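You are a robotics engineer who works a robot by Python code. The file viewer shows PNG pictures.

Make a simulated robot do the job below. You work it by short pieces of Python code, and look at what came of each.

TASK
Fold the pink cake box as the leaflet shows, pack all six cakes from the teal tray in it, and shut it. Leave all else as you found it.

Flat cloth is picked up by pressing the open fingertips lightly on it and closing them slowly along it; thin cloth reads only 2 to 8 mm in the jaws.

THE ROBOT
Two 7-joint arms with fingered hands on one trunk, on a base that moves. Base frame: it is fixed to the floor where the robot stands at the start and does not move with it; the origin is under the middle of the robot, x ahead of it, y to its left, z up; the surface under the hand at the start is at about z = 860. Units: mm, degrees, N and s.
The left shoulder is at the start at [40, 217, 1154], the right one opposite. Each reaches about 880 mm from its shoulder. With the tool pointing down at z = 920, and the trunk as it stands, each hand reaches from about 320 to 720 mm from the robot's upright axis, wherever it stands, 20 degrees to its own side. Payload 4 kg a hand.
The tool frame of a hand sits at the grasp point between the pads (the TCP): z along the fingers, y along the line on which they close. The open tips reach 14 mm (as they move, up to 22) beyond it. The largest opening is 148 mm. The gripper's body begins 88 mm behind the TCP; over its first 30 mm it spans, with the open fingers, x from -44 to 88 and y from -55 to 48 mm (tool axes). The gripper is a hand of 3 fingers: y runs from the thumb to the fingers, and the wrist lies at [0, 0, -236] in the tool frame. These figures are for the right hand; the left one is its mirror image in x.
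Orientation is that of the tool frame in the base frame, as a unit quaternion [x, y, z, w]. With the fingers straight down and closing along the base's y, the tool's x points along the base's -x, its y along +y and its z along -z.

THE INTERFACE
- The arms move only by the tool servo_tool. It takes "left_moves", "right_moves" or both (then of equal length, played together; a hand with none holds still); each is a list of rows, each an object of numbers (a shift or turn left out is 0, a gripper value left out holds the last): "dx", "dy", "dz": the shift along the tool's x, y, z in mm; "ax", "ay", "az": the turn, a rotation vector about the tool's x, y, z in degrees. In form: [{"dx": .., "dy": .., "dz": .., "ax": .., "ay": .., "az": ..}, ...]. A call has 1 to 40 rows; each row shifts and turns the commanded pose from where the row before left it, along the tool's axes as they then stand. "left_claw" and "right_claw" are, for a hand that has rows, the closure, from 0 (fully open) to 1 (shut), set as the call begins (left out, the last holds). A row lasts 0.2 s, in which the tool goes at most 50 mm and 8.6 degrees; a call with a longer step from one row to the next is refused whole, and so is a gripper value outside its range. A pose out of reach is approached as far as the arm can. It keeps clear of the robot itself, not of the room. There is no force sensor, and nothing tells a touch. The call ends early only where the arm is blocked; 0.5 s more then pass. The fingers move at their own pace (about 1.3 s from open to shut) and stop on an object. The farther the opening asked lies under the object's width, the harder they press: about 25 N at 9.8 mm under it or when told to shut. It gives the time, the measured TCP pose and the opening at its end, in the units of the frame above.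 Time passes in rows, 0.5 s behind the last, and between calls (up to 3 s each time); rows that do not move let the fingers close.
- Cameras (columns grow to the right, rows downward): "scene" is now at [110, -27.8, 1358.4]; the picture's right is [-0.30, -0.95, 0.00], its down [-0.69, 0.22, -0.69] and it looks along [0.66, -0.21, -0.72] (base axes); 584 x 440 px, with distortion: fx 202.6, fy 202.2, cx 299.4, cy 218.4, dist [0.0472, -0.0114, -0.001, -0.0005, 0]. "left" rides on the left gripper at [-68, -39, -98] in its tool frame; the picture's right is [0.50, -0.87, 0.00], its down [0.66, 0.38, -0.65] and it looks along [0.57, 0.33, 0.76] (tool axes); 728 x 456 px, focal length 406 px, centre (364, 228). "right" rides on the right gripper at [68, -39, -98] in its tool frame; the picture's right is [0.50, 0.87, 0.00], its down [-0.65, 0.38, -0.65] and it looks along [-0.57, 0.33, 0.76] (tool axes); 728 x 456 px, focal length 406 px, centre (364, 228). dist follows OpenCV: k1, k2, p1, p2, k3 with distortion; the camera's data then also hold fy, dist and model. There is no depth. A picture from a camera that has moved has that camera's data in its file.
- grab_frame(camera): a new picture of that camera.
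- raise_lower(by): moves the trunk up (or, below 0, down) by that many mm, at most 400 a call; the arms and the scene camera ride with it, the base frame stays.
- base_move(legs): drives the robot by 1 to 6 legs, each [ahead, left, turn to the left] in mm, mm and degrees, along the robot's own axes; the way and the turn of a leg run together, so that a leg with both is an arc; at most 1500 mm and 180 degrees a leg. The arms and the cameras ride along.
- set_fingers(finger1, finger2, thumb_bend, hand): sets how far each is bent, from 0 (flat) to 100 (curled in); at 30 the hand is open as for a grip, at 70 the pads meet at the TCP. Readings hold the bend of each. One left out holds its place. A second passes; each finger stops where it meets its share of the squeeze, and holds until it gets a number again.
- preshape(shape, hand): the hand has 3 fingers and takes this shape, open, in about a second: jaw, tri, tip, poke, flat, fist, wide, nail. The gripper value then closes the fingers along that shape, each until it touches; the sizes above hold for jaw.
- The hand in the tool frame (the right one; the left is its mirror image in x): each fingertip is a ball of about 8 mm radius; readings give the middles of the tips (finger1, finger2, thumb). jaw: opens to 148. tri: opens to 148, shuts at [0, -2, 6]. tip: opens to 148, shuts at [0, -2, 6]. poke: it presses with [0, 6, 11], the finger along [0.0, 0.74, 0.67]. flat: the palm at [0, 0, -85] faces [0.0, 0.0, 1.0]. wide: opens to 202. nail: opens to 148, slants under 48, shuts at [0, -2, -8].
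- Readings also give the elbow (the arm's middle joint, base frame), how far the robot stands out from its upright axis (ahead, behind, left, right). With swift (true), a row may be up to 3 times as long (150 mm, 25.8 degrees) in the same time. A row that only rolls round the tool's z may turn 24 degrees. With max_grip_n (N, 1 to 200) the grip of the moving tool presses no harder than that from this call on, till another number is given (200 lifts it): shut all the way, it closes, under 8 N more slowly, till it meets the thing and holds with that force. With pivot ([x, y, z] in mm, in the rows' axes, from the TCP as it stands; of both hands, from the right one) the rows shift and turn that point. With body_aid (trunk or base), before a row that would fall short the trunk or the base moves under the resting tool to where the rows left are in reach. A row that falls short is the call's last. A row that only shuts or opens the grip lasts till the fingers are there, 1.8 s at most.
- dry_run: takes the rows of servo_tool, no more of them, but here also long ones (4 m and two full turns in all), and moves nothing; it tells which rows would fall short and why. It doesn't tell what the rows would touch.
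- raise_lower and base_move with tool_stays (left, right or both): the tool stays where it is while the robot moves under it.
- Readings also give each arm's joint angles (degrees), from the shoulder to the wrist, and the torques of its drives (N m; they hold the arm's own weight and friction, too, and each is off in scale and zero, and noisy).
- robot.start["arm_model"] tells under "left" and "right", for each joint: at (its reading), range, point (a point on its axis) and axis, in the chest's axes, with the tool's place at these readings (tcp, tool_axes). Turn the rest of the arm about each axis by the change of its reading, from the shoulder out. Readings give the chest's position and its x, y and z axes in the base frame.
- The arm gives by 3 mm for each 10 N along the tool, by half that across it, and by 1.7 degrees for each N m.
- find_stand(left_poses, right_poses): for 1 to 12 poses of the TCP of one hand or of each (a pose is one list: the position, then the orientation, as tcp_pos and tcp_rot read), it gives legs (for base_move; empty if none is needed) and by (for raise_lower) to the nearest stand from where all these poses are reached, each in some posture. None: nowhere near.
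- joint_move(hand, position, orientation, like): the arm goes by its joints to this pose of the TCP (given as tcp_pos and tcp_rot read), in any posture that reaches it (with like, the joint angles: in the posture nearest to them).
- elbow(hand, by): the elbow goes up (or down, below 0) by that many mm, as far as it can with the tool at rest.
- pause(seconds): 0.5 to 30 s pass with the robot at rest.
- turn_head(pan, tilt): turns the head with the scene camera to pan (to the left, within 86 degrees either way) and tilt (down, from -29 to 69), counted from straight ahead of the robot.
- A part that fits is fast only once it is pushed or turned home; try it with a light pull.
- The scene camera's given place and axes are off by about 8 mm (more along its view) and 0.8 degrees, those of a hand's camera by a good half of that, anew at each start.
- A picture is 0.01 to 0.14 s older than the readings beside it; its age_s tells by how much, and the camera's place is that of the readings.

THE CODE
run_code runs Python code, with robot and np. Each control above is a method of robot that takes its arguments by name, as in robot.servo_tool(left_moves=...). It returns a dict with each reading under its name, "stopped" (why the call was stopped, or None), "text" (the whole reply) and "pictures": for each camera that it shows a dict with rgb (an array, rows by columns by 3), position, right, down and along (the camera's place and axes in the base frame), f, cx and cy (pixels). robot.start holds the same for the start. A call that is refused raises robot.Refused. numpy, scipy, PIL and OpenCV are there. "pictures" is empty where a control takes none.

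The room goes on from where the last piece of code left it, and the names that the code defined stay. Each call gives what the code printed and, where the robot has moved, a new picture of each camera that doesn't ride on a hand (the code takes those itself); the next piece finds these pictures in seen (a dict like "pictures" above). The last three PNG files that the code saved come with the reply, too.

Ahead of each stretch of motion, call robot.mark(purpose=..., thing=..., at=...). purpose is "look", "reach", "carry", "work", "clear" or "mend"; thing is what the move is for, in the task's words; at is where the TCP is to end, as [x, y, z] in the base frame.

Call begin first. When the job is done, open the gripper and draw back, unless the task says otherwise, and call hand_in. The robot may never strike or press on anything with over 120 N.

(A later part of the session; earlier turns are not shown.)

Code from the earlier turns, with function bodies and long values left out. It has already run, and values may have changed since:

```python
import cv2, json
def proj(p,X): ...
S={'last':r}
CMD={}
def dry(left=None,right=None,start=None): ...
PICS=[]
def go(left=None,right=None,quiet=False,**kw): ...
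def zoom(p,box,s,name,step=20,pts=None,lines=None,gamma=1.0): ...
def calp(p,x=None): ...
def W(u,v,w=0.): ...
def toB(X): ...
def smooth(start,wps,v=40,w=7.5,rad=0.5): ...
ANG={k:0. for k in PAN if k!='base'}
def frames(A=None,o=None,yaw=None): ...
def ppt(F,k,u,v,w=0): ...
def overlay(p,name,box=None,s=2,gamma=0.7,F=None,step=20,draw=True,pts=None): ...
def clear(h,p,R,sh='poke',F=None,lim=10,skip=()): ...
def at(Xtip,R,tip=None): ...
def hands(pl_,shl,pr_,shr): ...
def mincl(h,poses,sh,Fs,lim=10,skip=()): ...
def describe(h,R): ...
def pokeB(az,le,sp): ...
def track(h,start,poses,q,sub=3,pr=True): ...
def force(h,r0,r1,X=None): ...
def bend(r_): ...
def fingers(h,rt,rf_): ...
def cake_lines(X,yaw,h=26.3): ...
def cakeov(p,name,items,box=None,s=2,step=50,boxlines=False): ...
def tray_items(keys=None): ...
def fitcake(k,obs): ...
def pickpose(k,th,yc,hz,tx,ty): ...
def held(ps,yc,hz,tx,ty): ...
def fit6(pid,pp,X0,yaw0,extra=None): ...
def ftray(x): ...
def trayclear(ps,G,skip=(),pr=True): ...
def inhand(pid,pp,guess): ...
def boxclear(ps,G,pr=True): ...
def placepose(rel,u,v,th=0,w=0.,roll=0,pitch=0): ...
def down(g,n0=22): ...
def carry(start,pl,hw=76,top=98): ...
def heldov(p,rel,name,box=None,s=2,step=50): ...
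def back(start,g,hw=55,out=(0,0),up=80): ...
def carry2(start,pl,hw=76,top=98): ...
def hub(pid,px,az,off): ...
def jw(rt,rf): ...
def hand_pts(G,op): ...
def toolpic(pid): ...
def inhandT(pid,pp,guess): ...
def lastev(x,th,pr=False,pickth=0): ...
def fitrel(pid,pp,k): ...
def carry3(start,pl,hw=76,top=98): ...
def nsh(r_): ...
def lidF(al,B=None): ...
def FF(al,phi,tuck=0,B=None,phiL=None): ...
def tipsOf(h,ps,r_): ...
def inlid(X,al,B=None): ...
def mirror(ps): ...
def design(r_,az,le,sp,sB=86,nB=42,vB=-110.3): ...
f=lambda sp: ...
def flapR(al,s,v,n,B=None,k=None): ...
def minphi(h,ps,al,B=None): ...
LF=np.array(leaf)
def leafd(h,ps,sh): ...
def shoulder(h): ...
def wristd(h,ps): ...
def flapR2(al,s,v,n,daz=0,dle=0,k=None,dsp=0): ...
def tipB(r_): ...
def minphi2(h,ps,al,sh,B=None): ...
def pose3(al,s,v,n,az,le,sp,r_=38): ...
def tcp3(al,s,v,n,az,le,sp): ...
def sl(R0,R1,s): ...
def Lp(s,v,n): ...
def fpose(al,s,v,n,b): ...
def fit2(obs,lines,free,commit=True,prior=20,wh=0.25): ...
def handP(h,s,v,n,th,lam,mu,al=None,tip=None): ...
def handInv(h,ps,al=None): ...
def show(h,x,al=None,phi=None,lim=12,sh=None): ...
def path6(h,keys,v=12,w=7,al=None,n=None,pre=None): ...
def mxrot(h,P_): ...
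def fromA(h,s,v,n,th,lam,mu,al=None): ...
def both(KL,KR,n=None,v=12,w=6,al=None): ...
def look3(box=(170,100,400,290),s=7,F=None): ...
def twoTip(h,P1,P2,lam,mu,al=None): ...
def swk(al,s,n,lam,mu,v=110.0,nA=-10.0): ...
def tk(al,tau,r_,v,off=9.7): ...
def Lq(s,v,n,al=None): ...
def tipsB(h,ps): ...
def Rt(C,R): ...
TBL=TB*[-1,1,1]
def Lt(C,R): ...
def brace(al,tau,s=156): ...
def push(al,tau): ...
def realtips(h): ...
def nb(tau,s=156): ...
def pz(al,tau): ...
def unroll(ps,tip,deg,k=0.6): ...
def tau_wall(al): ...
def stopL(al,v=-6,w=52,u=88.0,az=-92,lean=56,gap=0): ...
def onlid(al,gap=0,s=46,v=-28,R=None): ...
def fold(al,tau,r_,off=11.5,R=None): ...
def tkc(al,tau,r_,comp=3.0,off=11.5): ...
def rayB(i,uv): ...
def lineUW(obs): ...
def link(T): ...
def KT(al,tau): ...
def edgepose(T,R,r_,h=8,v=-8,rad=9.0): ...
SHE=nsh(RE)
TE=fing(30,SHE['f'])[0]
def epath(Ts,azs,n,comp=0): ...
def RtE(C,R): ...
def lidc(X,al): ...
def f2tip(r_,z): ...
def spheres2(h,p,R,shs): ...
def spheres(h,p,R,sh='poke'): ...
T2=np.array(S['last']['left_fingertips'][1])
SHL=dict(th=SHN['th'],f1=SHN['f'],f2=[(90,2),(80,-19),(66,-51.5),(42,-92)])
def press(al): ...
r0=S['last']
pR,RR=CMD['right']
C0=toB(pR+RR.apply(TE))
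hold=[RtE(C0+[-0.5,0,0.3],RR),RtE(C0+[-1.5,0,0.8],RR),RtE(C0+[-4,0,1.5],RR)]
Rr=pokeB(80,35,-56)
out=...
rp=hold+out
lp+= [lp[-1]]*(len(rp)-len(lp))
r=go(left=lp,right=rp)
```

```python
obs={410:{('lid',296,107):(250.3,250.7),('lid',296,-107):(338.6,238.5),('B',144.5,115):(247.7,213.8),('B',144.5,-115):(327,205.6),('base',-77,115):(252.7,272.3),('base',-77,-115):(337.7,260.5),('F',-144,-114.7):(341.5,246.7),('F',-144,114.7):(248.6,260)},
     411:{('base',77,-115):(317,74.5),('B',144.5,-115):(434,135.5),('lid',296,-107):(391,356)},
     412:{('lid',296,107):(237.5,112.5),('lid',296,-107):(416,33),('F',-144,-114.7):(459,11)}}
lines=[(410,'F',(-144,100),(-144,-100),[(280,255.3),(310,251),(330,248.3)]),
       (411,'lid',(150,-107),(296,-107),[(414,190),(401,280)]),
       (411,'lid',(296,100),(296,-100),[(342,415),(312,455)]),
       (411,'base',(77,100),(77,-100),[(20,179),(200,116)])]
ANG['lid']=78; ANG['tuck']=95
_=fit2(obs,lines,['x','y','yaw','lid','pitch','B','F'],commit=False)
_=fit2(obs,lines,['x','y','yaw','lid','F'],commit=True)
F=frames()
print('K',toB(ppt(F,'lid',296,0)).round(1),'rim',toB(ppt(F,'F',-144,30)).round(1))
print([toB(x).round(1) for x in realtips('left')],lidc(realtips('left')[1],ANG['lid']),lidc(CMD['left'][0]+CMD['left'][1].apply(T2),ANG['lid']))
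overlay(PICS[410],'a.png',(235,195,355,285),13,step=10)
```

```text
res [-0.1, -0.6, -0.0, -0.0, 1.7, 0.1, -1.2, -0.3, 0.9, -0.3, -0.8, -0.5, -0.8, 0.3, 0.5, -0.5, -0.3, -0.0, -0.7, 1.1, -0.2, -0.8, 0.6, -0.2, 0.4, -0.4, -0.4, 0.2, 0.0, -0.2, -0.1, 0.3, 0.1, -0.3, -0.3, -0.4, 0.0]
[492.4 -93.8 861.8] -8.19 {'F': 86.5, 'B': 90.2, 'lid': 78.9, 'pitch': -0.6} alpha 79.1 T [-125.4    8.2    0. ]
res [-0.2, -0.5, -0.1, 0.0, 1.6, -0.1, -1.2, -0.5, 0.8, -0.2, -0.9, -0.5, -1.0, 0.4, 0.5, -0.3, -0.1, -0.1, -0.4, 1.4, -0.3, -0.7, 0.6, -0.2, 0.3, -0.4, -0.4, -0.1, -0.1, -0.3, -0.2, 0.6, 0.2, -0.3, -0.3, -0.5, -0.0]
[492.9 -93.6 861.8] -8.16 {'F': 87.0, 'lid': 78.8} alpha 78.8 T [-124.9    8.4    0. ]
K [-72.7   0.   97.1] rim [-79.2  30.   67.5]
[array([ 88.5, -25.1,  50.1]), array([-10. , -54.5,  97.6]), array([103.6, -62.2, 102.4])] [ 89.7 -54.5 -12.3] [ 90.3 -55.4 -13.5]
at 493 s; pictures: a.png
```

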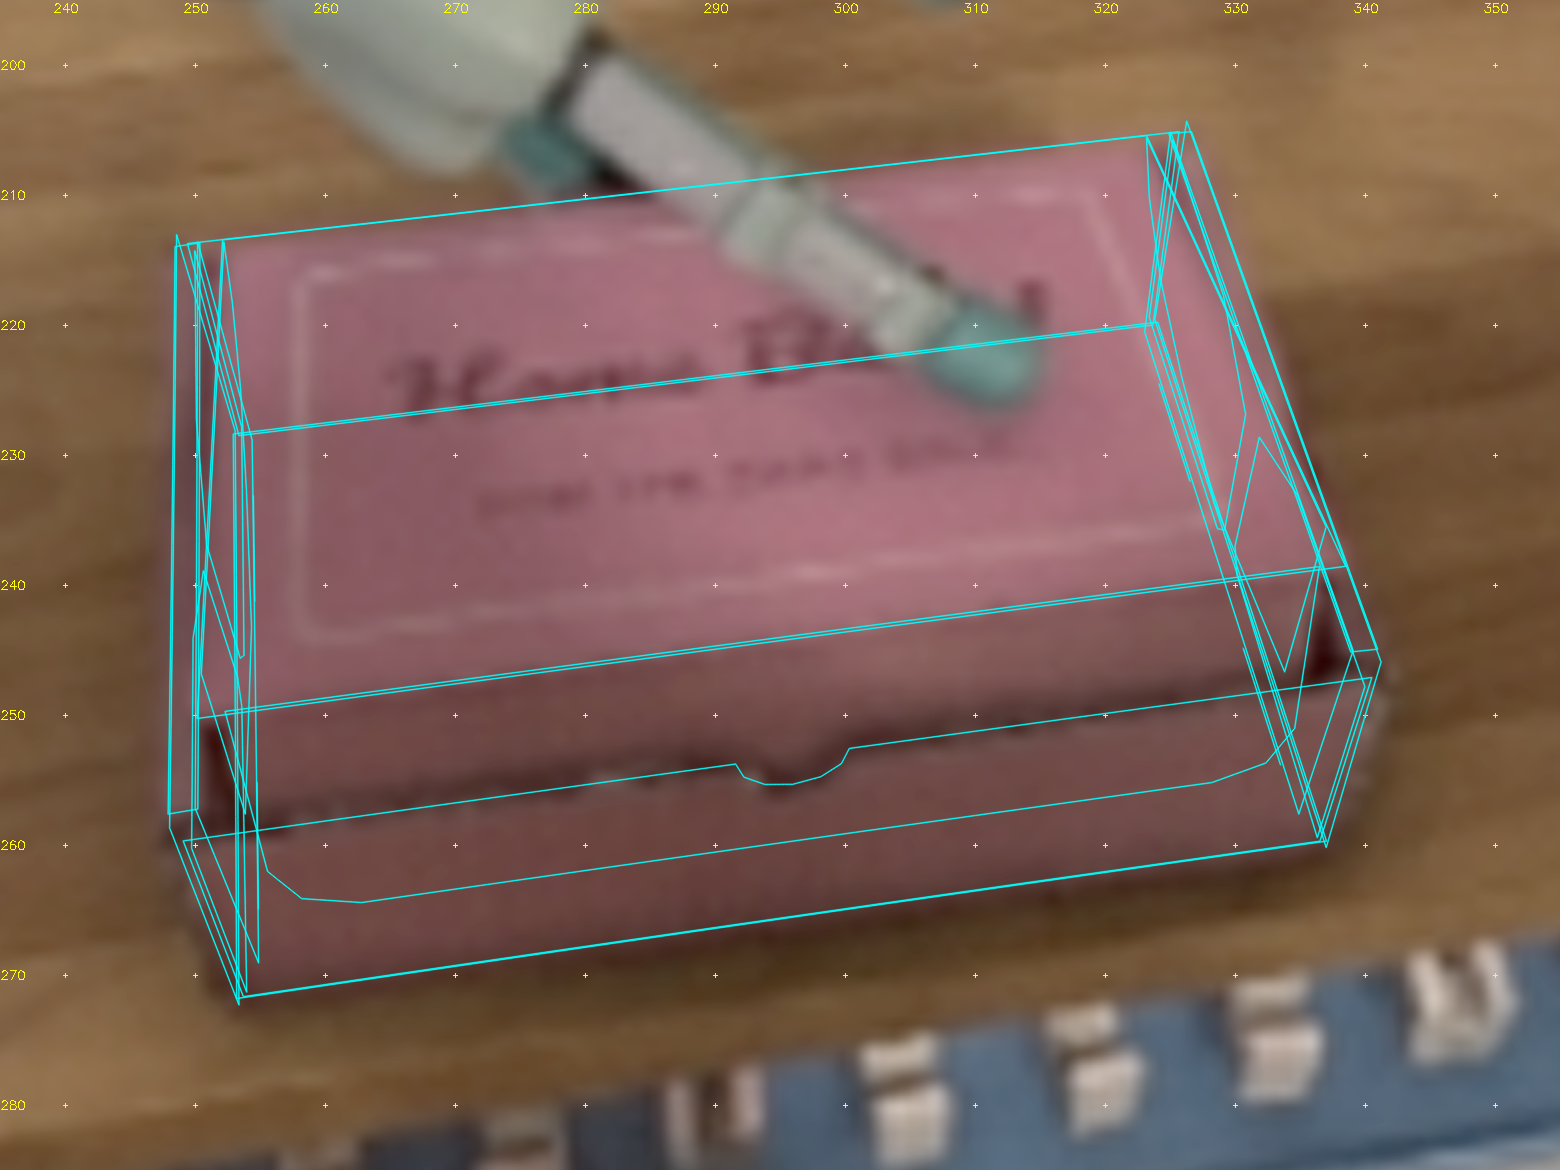

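```python
pL,RL=CMD['left']; c0=lidc(pL+RL.apply(T2),ANG['lid']); S2,V2=c0[0],c0[1]; ALc=ANG['lid']+np.degrees(np.arctan2(c0[2]+9.5,S2))
d0=describe('left',RL); print(ALc,d0)
Rend=pokeB(-94,56,27)
def press2(al):
    s=(al-ALc)/(94-ALc); return at(W(*Lq(S2,V2,-9.5,al)),sl(RL,Rend,s),T2)
lp=[press2(al) for al in np.linspace(ALc,94,7)[1:]]
for ps,al in zip(lp,np.linspace(ALc,92,7)[1:]): print(toB(ps[0]+ps[1].apply(TBL)).round(1),clear('left',*ps,SHL,F=FF(al,88,90),lim=6))
rr=dry(left=lp)
if 'every row is in reach' in rr['text']:
    r0=S['last']
    robot.mark(purpose='work',thing='lid of the pink cake box',at=[float(x) for x in lp[-1][0]])
    r=go(left=lp)
    force('left',r0,r,X=realtips('left')[1])
    print([toB(x).round(1) for x in realtips('left')],lidc(realtips('left')[1],90))
    look3(box=(220,170,380,295),s=10,F=FF(90,88,88))
```

```text
76.28413009701872 (-95, 56, 45)
[ 90.6 -30.7  50.5] {'B:f10': 4.8, 'lid:f20': -0.9}
[ 91.8 -33.6  50.3] {'lid:f20': -1.4}
[ 93.  -36.6  50.2] {'lid:f20': -1.9}
[ 94.1 -39.7  50.1] {'lid:f20': -2.4}
[ 95.2 -42.7  50.1] {'lid:f20': -2.9}
[ 96.2 -45.8  50.2] {'lid:f20': -3.4}
every row is in reach
left fingertips at the last pose, as now bent (base frame): [[581.0, -150.0, 911.0], [470.0, -145.0, 932.0], [571.0, -186.0, 965.0]]
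left [ 558.6 -162.6  941.8] err [1.  3.4 3.7] [ 0.2  1.1 -0.3] w 51.6 bend [56.0, 23.0, 45.0] q [71, 17, -72, 80, -90, 64, -36]
right [ 388.6 -236.7 1085.5] err [-0.5  0.8 -1.1] [ 0.1 -0.   0.1] w 140.9 bend [32.0, 32.0, 32.0] q [80, 68, -49, 126, -94, 102, 7]
left pushes with (box frame) [-2.5 -2.6 -9.4] res [ 1.67 -1.02 -0.11  0.05 -0.08  0.06 -0.16]
[array([ 95.4, -41.3,  53.4]), array([-14.4, -53.5,  78.6]), array([ 91.2, -78. , 108. ])] [ 90.  -53.5 -10.5]
pic scene 413
pic left 414
pic right 415
at 495 s; pictures: scene, a.png, b.png, c.png
```

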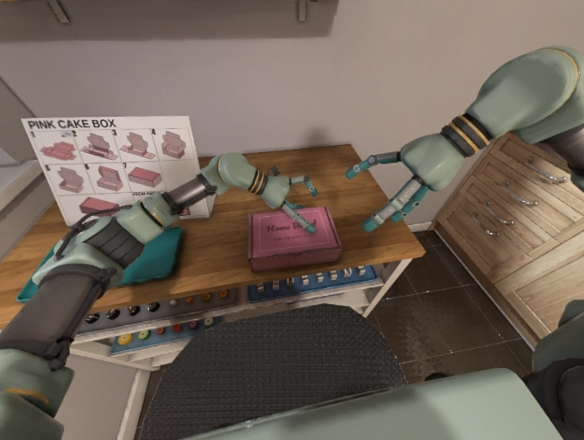

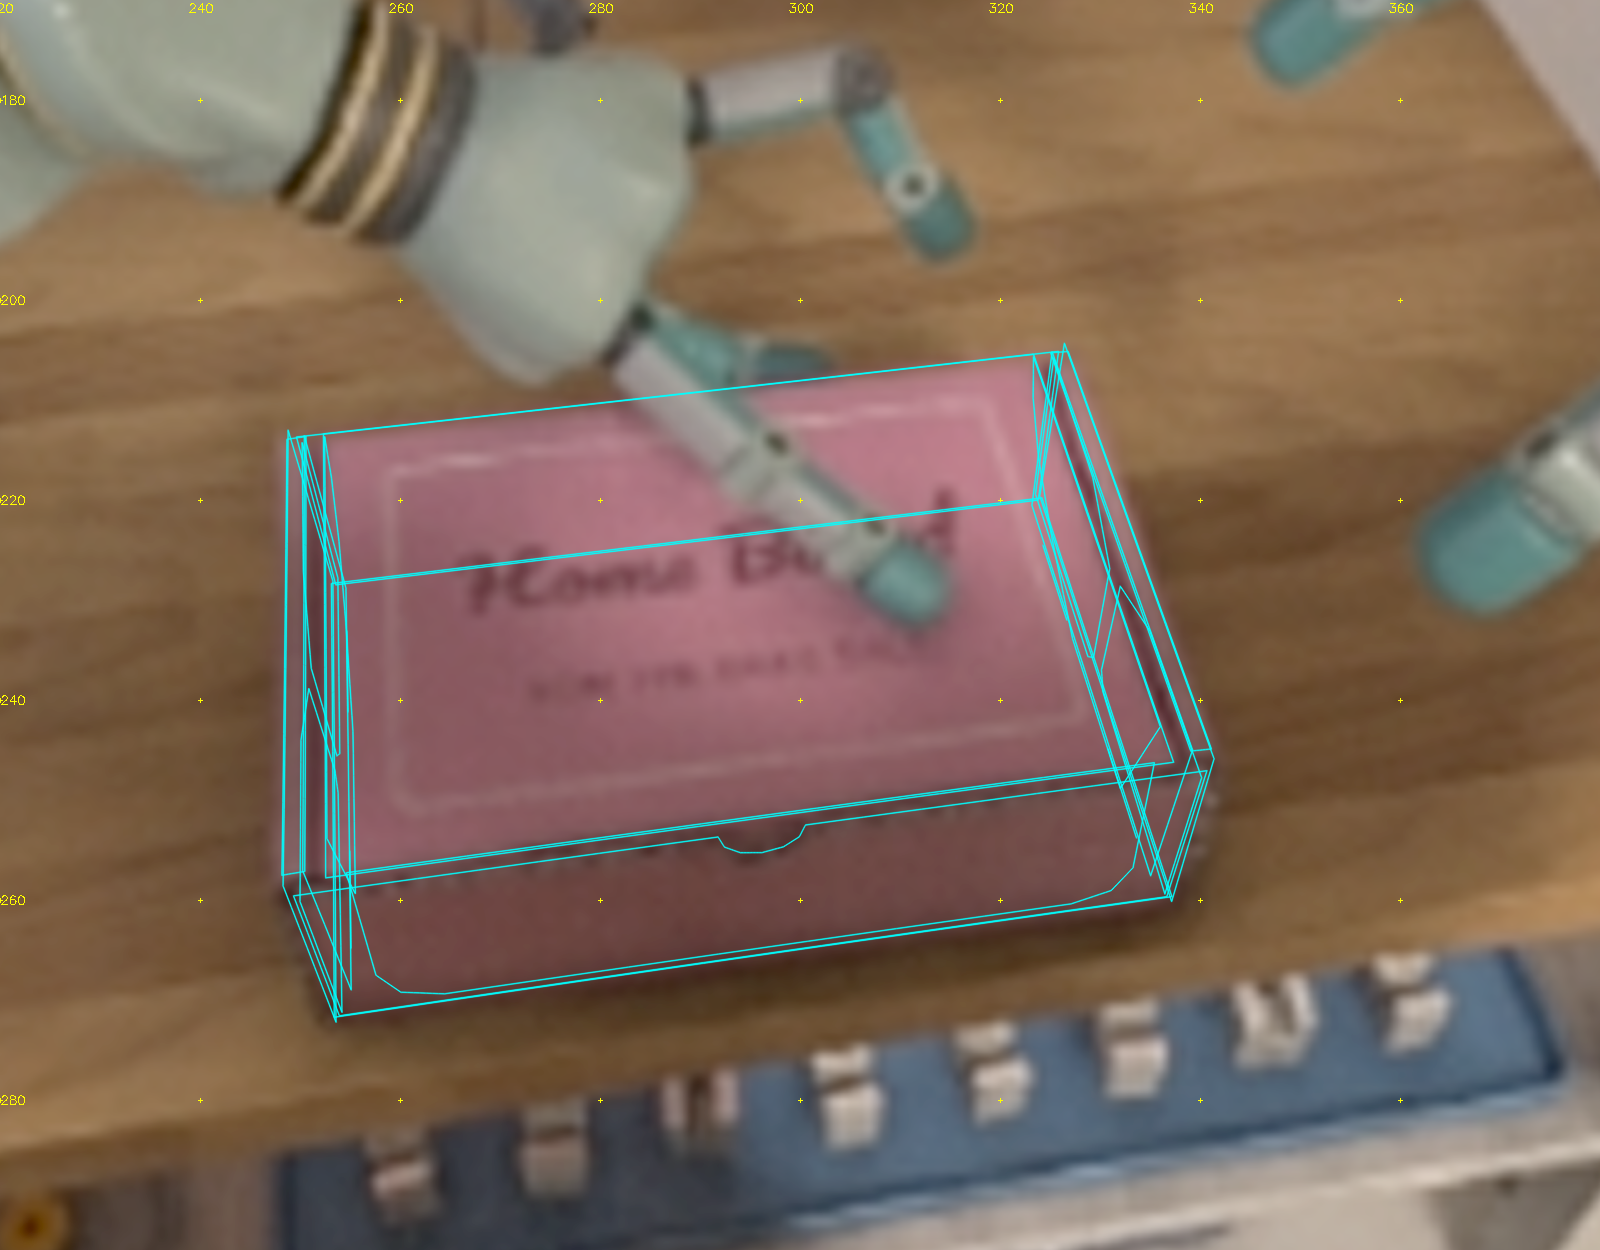

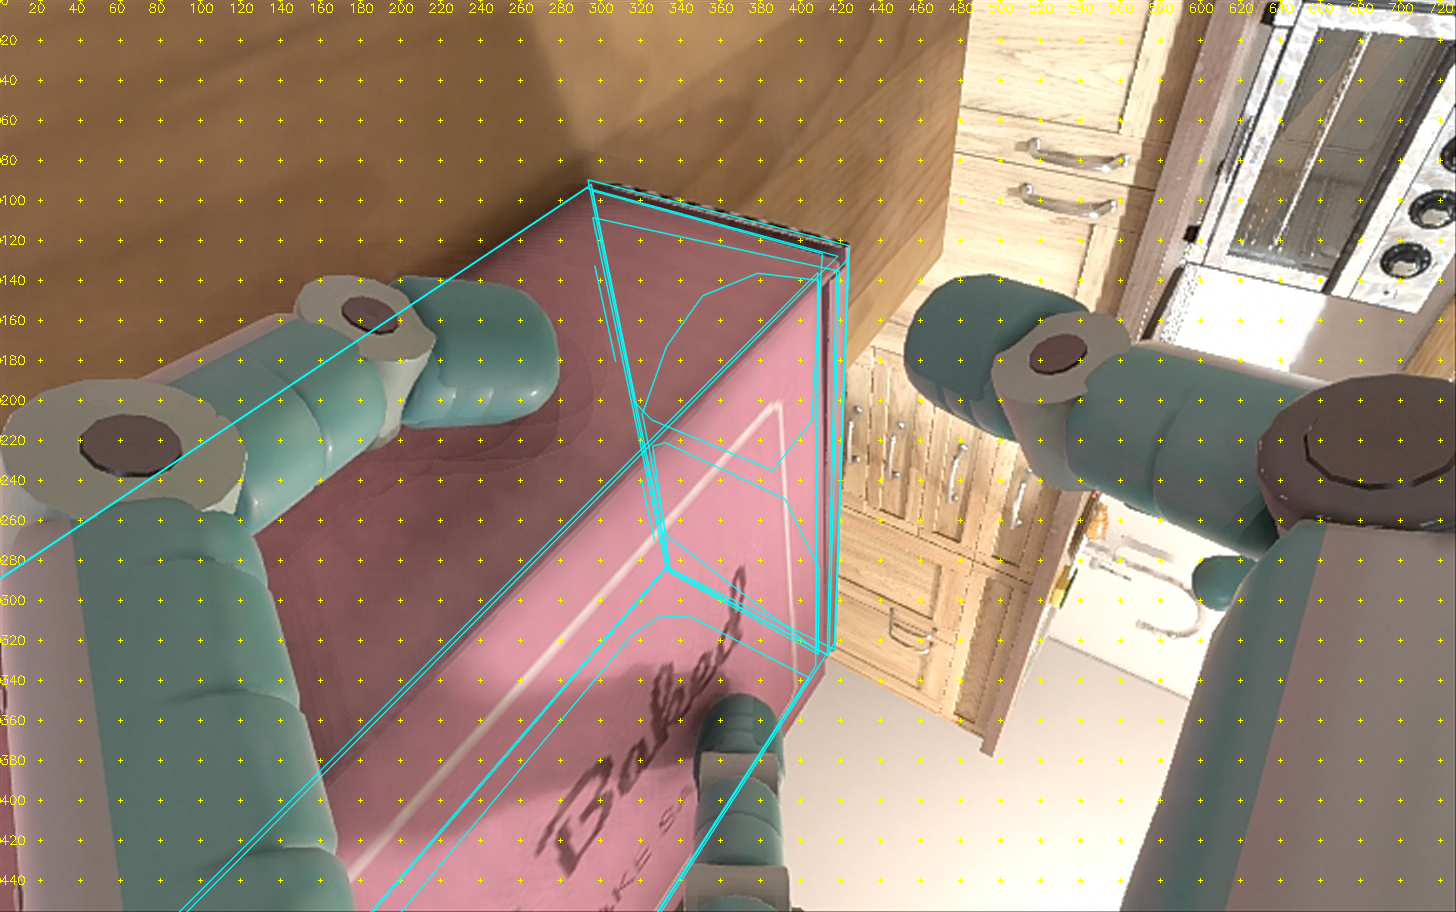

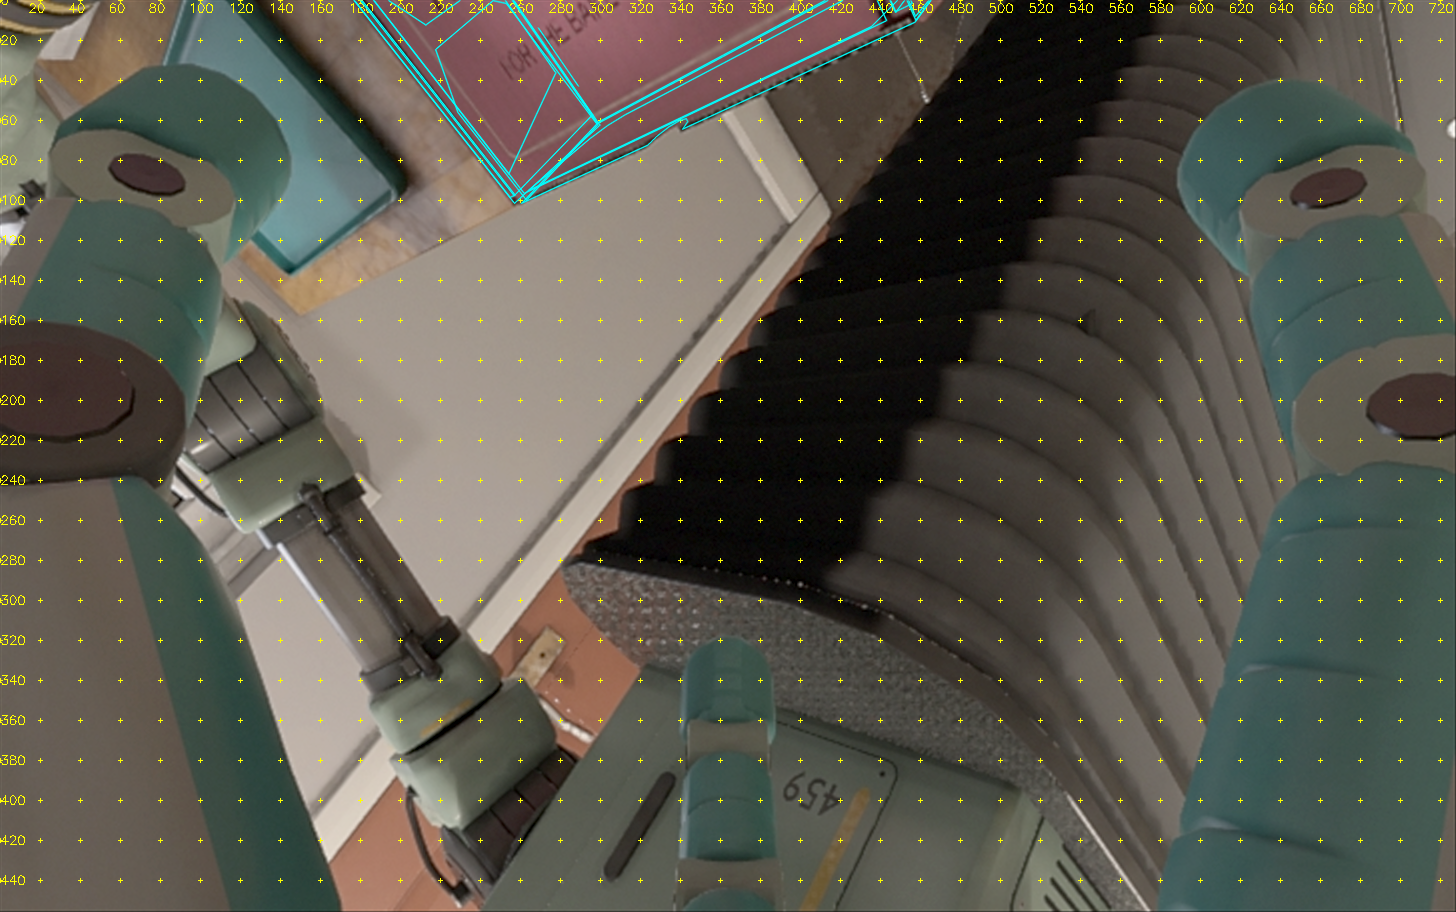

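```python
zoom(PICS[413],(235,195,355,285),13,'a.png',step=10,gamma=0.6)
zoom(PICS[414],(270,70,470,400),4,'b.png',step=20,gamma=0.7)
zoom(PICS[415],(160,0,500,140),5,'c.png',step=20,gamma=0.6)
```

```text
at 495 s; pictures: a.png, b.png, c.png
```

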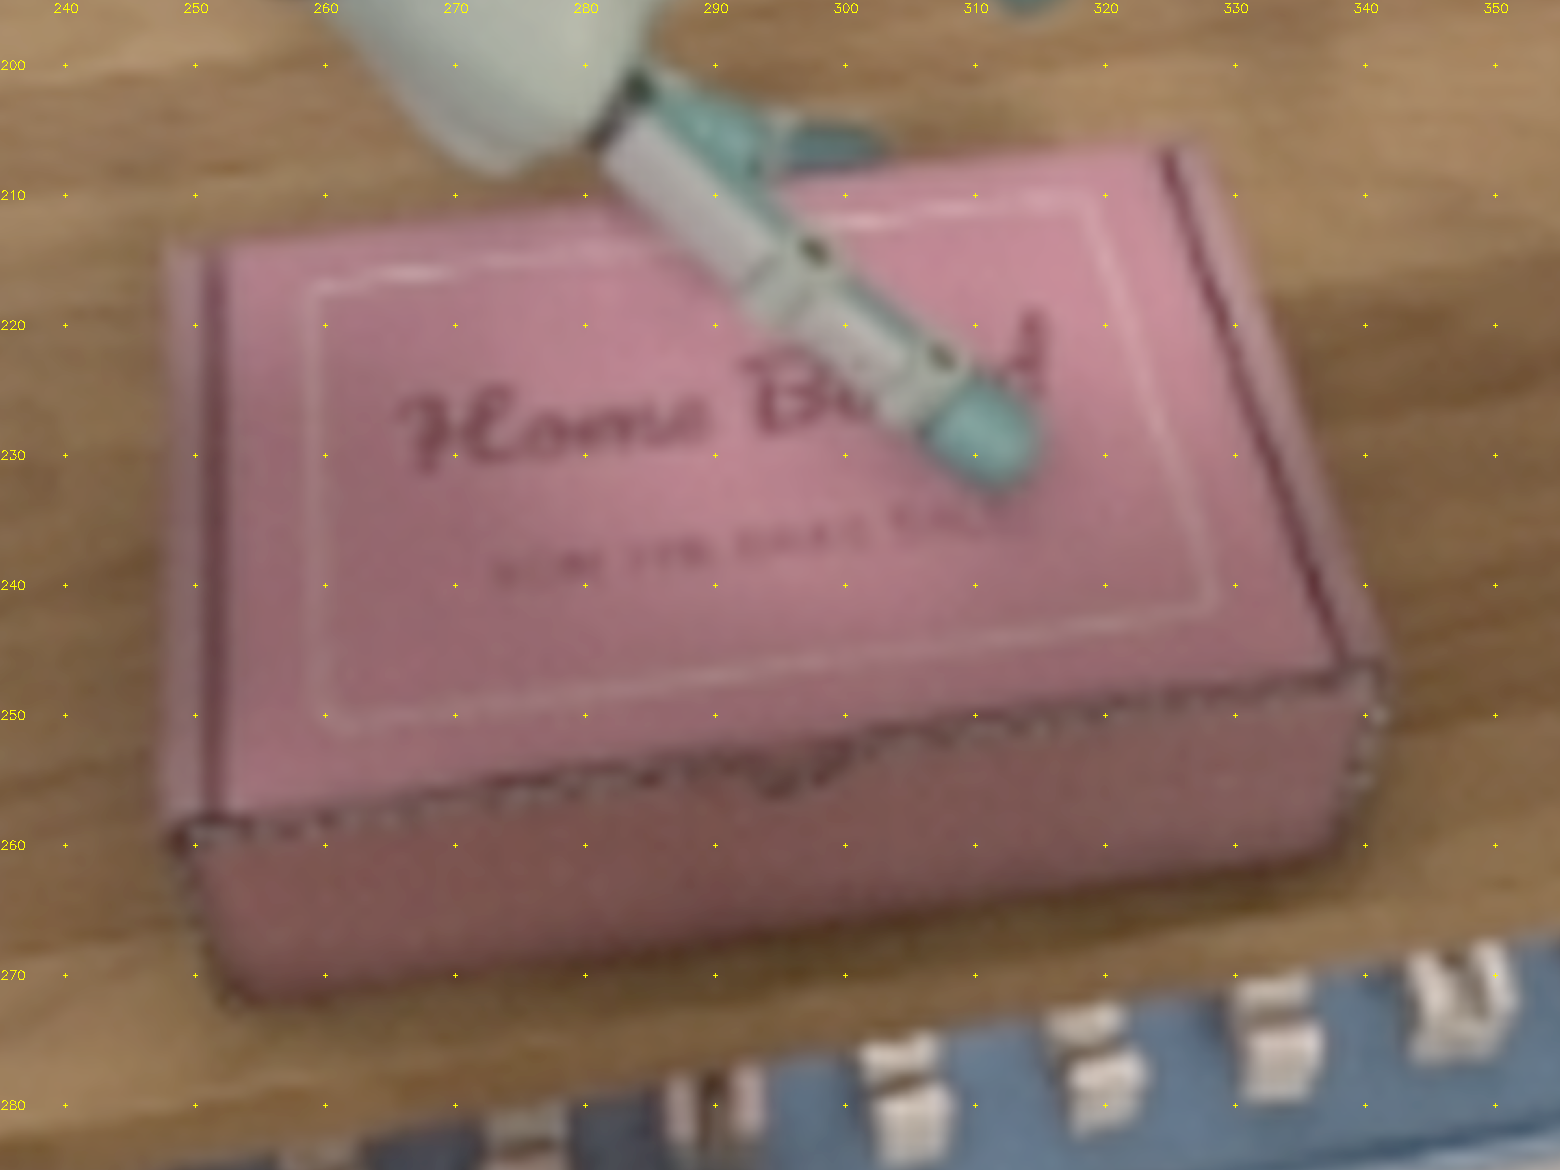

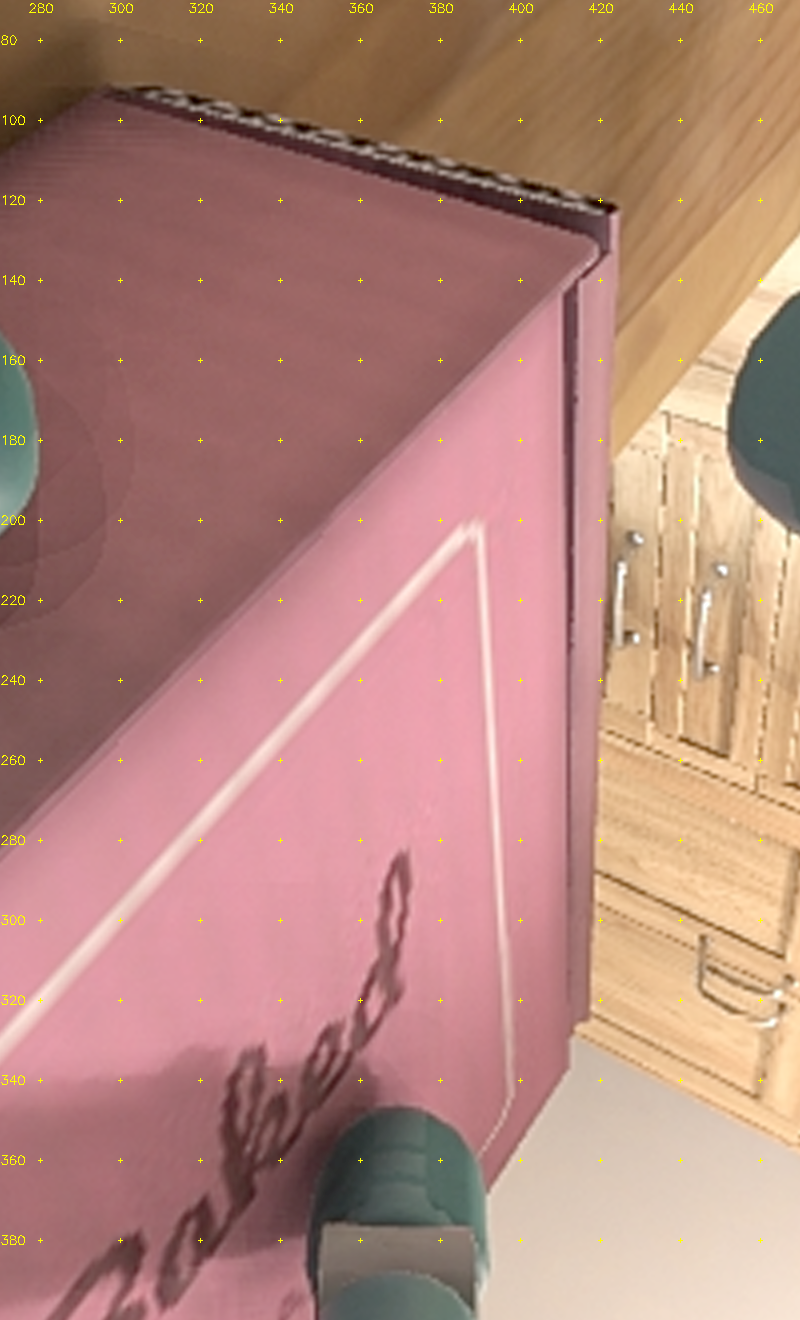

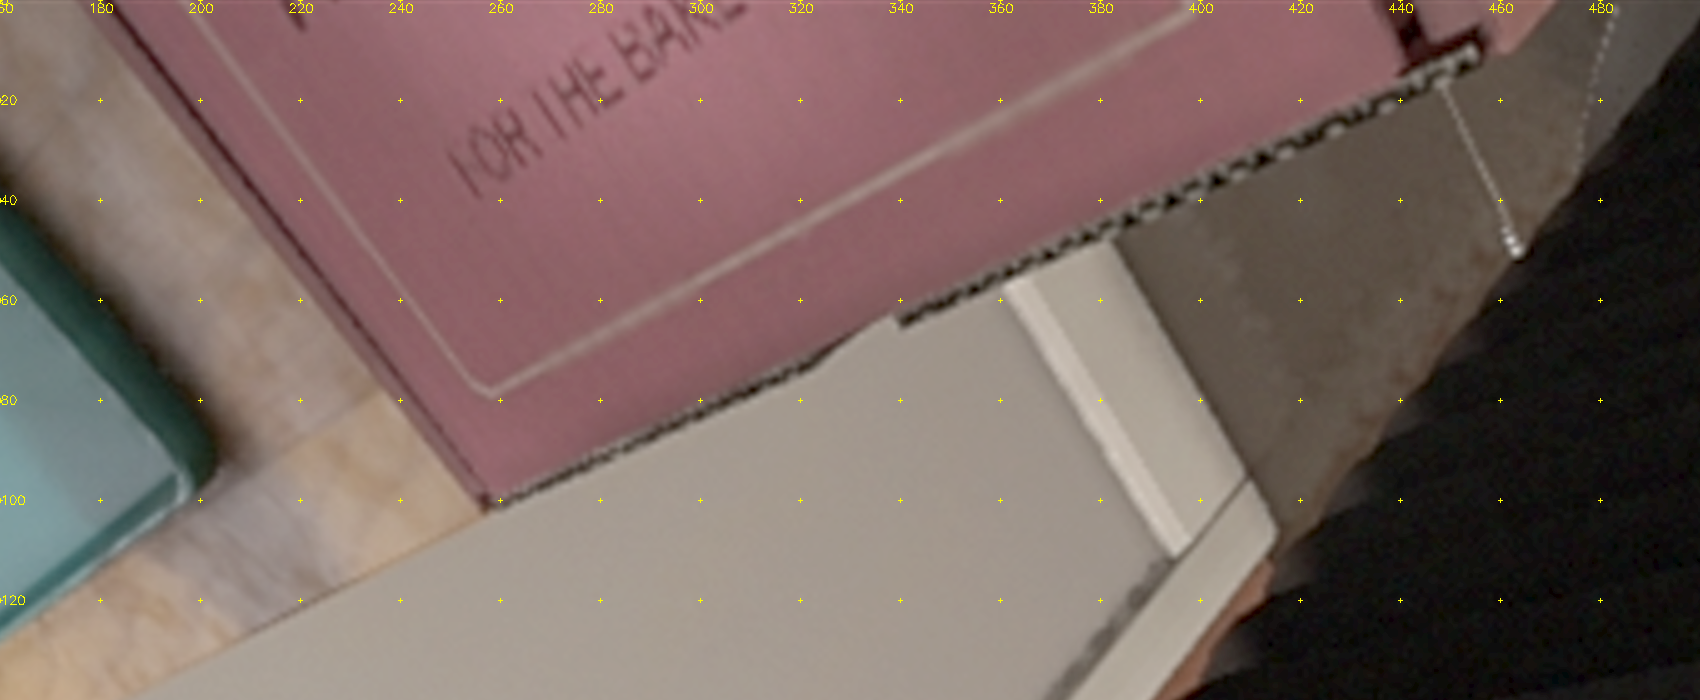

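```python
pL,RL=CMD['left']
lp=[(pL+[0,0,-2],RL),(pL+[0,0,-3.5],RL),(pL+[0,0,-3.5],RL),(pL+[0,0,1],RL),(pL+[0,0,8],RL),(pL+[0,0,18],RL),(pL+[0,0,34],RL),(pL+[0,0,50],RL)]
robot.mark(purpose='work',thing='lid of the pink cake box',at=[float(x) for x in lp[2][0]])
r1=go(left=lp[:2]); force('left',r0,r1,X=realtips('left')[1]); print(lidc(realtips('left')[1],90))
robot.mark(purpose='clear',thing='pink cake box',at=[float(x) for x in lp[-1][0]])
r=go(left=lp[3:])
look3(box=(220,170,380,295),s=10,F=FF(90,88,88))
```

```text
left [ 559.4 -164.1  939.5] err [1.8 1.9 4.9] [ 0.3  2.1 -0.1] w 51.5 bend [56.0, 22.0, 45.0] q [71, 17, -72, 80, -89, 64, -36]
right [ 388.3 -236.5 1085.7] err [-0.8  1.  -0.9] [ 0.1 -0.   0.1] w 140.9 bend [32.0, 32.0, 32.0] q [80, 68, -49, 126, -94, 102, 7]
left pushes with (box frame) [ -1.2  -1.6 -14.6] res [ 2.3  -1.62  0.31  0.65 -0.29  0.13 -0.16]
[ 90.2 -53.4  -7.7]
left [ 558.5 -163.6  986.7] err [ 0.9  2.4 -1.4] [ 0.3  0.2 -0.2] w 51.6 bend [56.0, 24.0, 45.0] q [76, 17, -72, 83, -90, 65, -31]
right [ 388.6 -237.  1085.5] err [-0.5  0.5 -1.1] [0.  0.  0.1] w 140.9 bend [32.0, 32.0, 32.0] q [80, 68, -49, 126, -94, 102, 7]
pic scene 416
pic left 417
pic right 418
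at 498 s; pictures: scene, a.png, b.png, c.png
```

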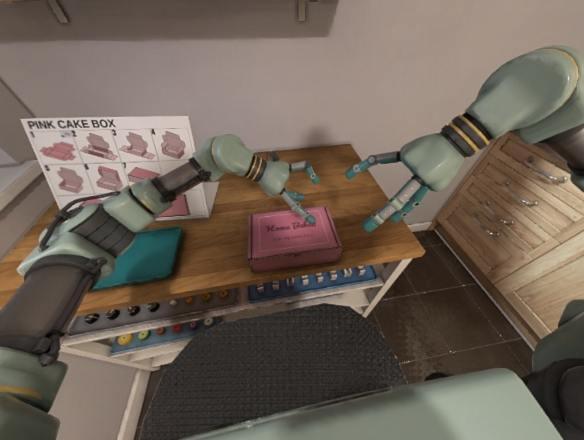

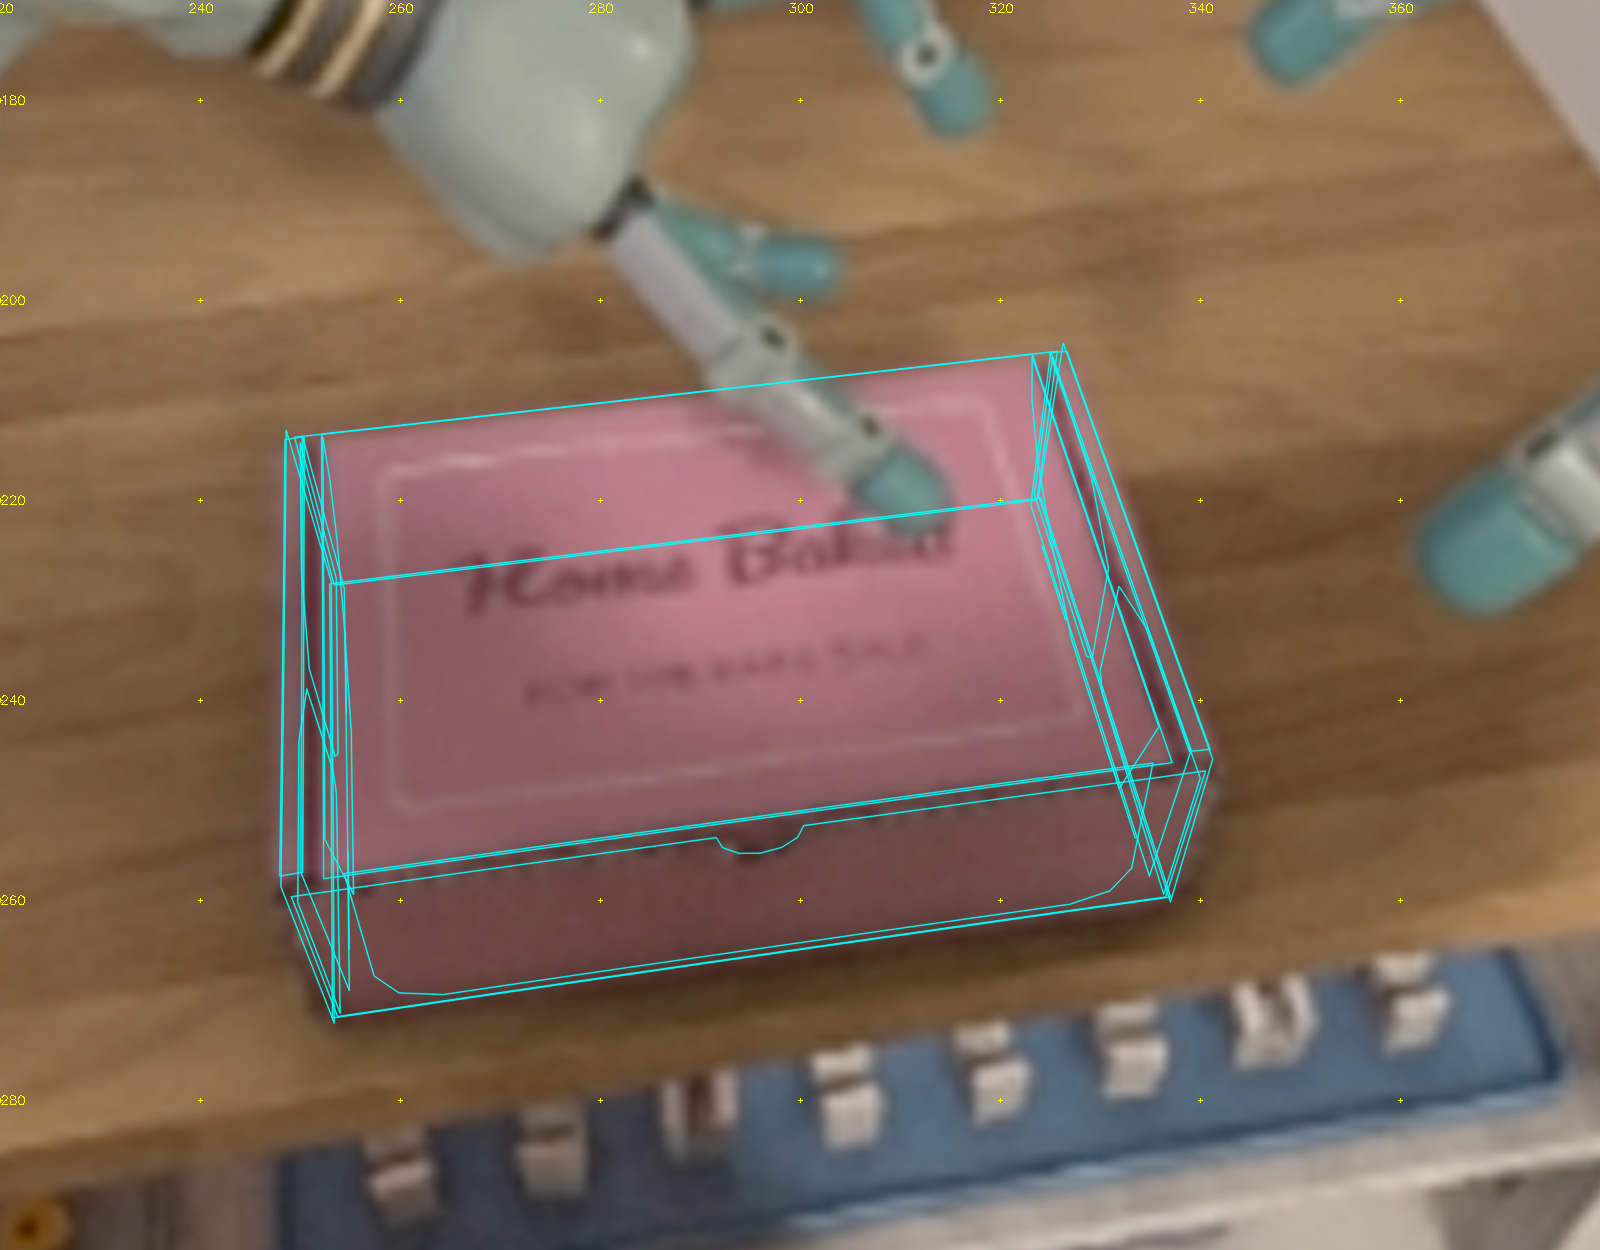

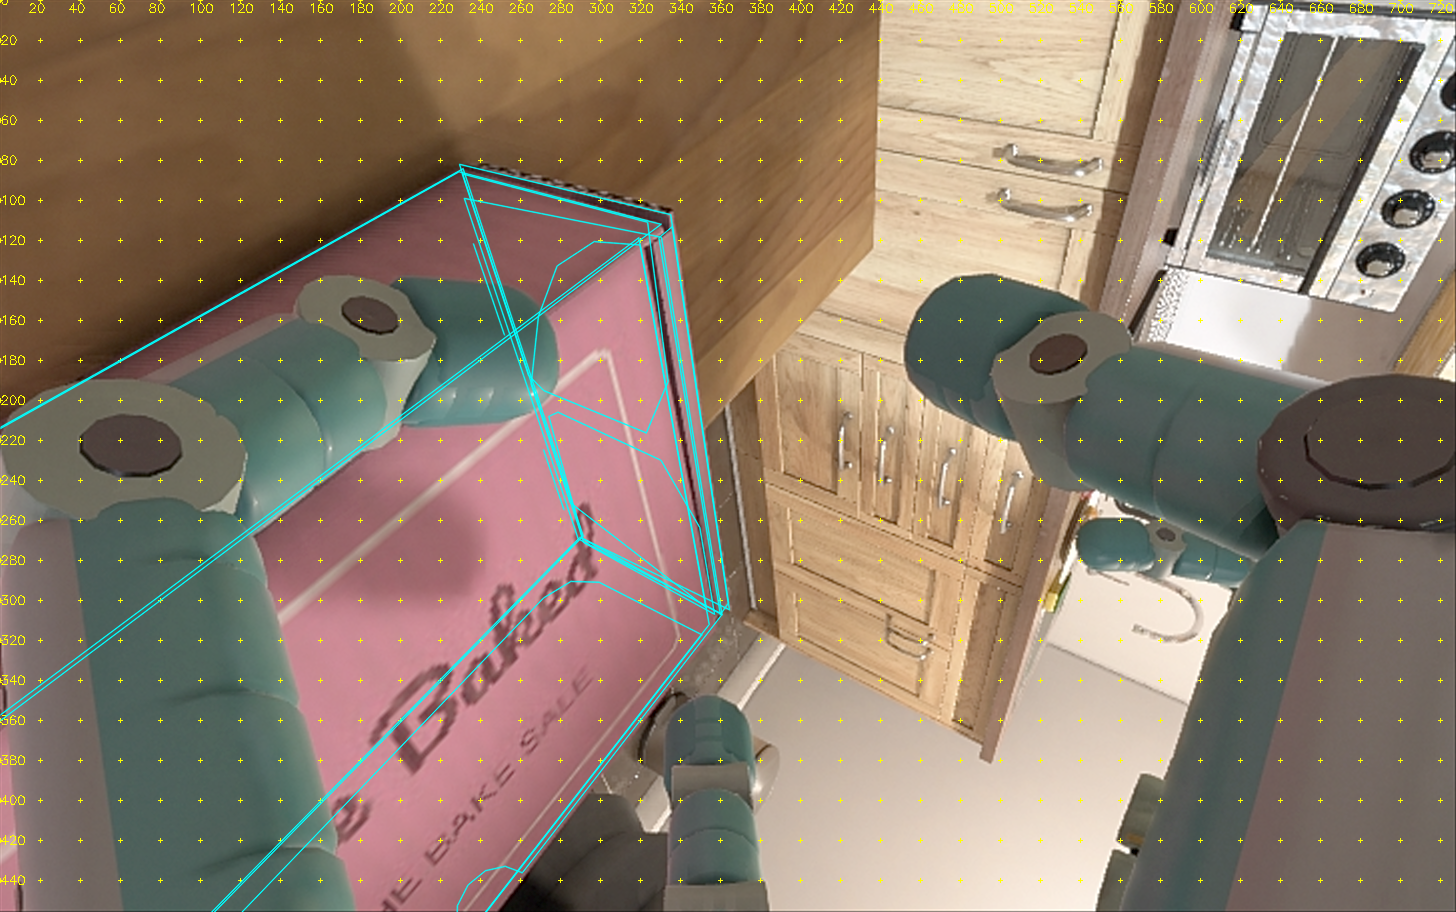

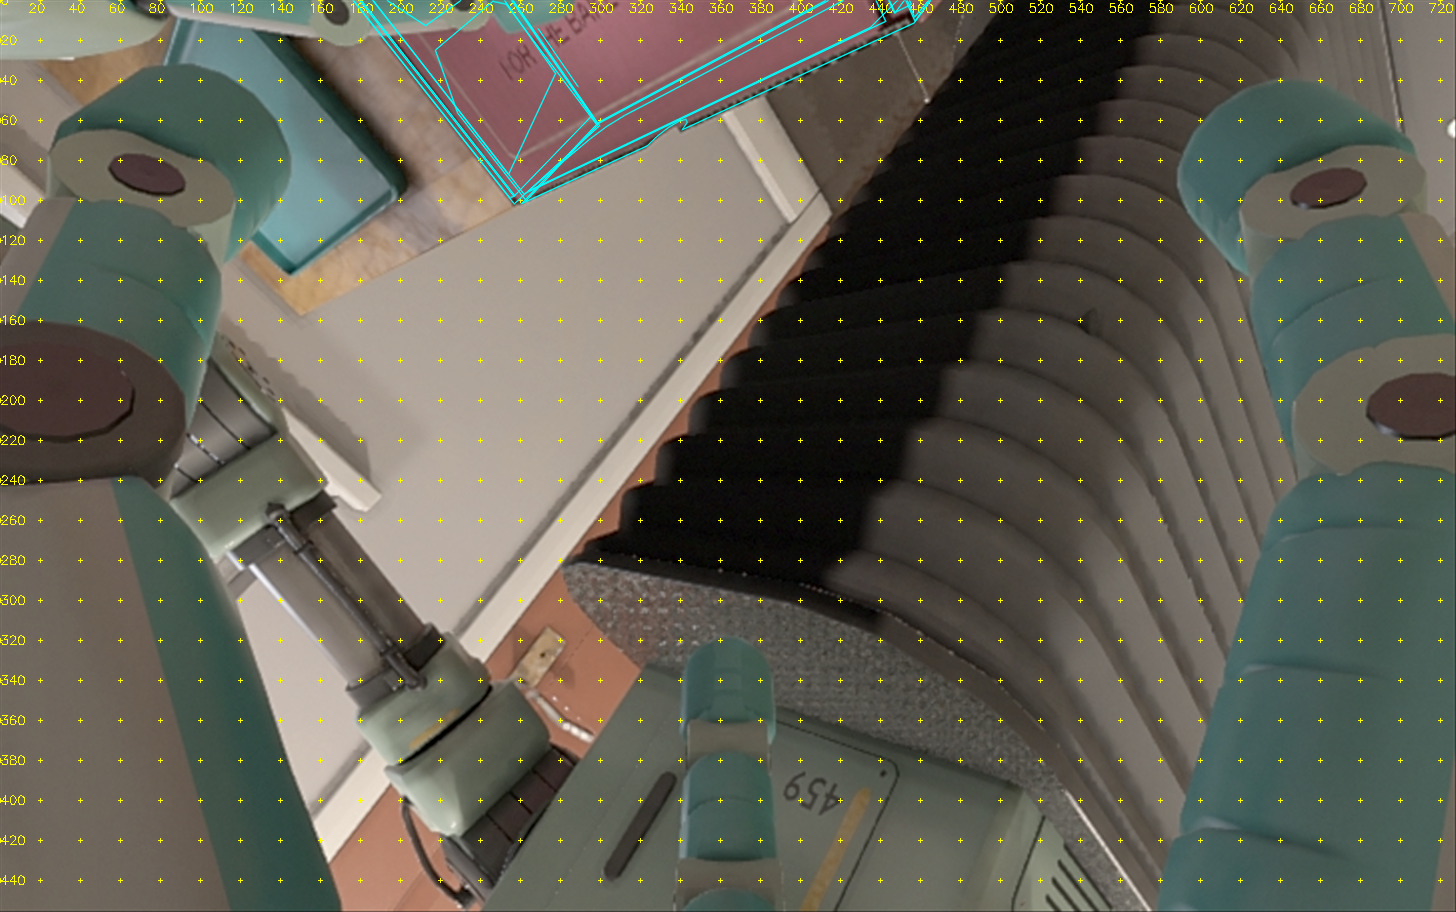

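```python
pL,RL=CMD['left']
Rf=pokeB(-80,38,35)
goal=(np.array([450.,150.,1115.]),Rf)
lp=smooth(CMD['left'],[(pL+[-5,20,55],RL,30),goal+(45,)],v=45)
SHO_=nsh(82)
print(len(lp),mincl('left',lp,SHO_,FF(90,88,88),lim=25),min(leafd('left',ps,SHO_) for ps in lp),min(hands(ps,SHO_,CMD['right'],SHE) for ps in lp))
_=track('left',CMD['left'],lp[2::3]+[lp[-1]],S['last']['left_joint angles'])
dry(left=lp); print(LF.round())
# best earlier view of the leaflet
ctr=LF.mean(0); best=[]
for p in PICS:
    if p['cam']=='scene': continue
    uv,z=proj(calp(p),LF); h_,w_=p['rgb'].shape[:2]
    if (z>30).all() and (uv[:,0]>-30).all() and (uv[:,0]<w_+30).all() and (uv[:,1]>-30).all() and (uv[:,1]<h_+30).all(): best.append((cv2.contourArea(uv.astype('f4')),p['id']))
print(sorted(best)[-5:])
import os; print([f for f in os.listdir('.') if f.endswith('.png')])
zoom(PICS[417],(200,60,420,400),4,'b.png',step=0,gamma=0.7)
```

```text
11 {} (165.3, 'wrist') (100.9, 'th0', 'th0')
(-93, 55, 27) [81, 22, -70, 89, -89, 69, -26] 0.0 [ 471.  301. 1107.]
(-88, 48, 31) [86, 39, -69, 109, -91, 74, -11] 0.0 [ 438.  405. 1141.]
(-83, 41, 34) [92, 56, -67, 120, -89, 84, -6] 0.0 [ 375.  491. 1173.]
(-80, 38, 35) [96, 64, -66, 123, -87, 91, -8] 0.0 [ 336.  524. 1184.]
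every row is in reach
left fingertips at the last pose, as now bent (base frame): [[464.0, 179.0, 1094.0], [362.0, 145.0, 1113.0], [473.0, 128.0, 1134.0]]
[[ 676.  140.  862.]
 [ 759.  549.  862.]
 [ 904.  520. 1120.]
 [ 821.  110. 1120.]]
[(15241.338403430767, 246), (19026.187824904453, 278), (20456.5332002996, 271), (20642.871503218077, 275), (143369.2016140268, 5)]
['r.png', 'a.png', 'c.png', 's.png', 'z0.png', 'l.png', 'z.png', 'e.png', 'o2.png', 'o.png', 'b.png']
at 498 s; pictures: scene, b.png
```

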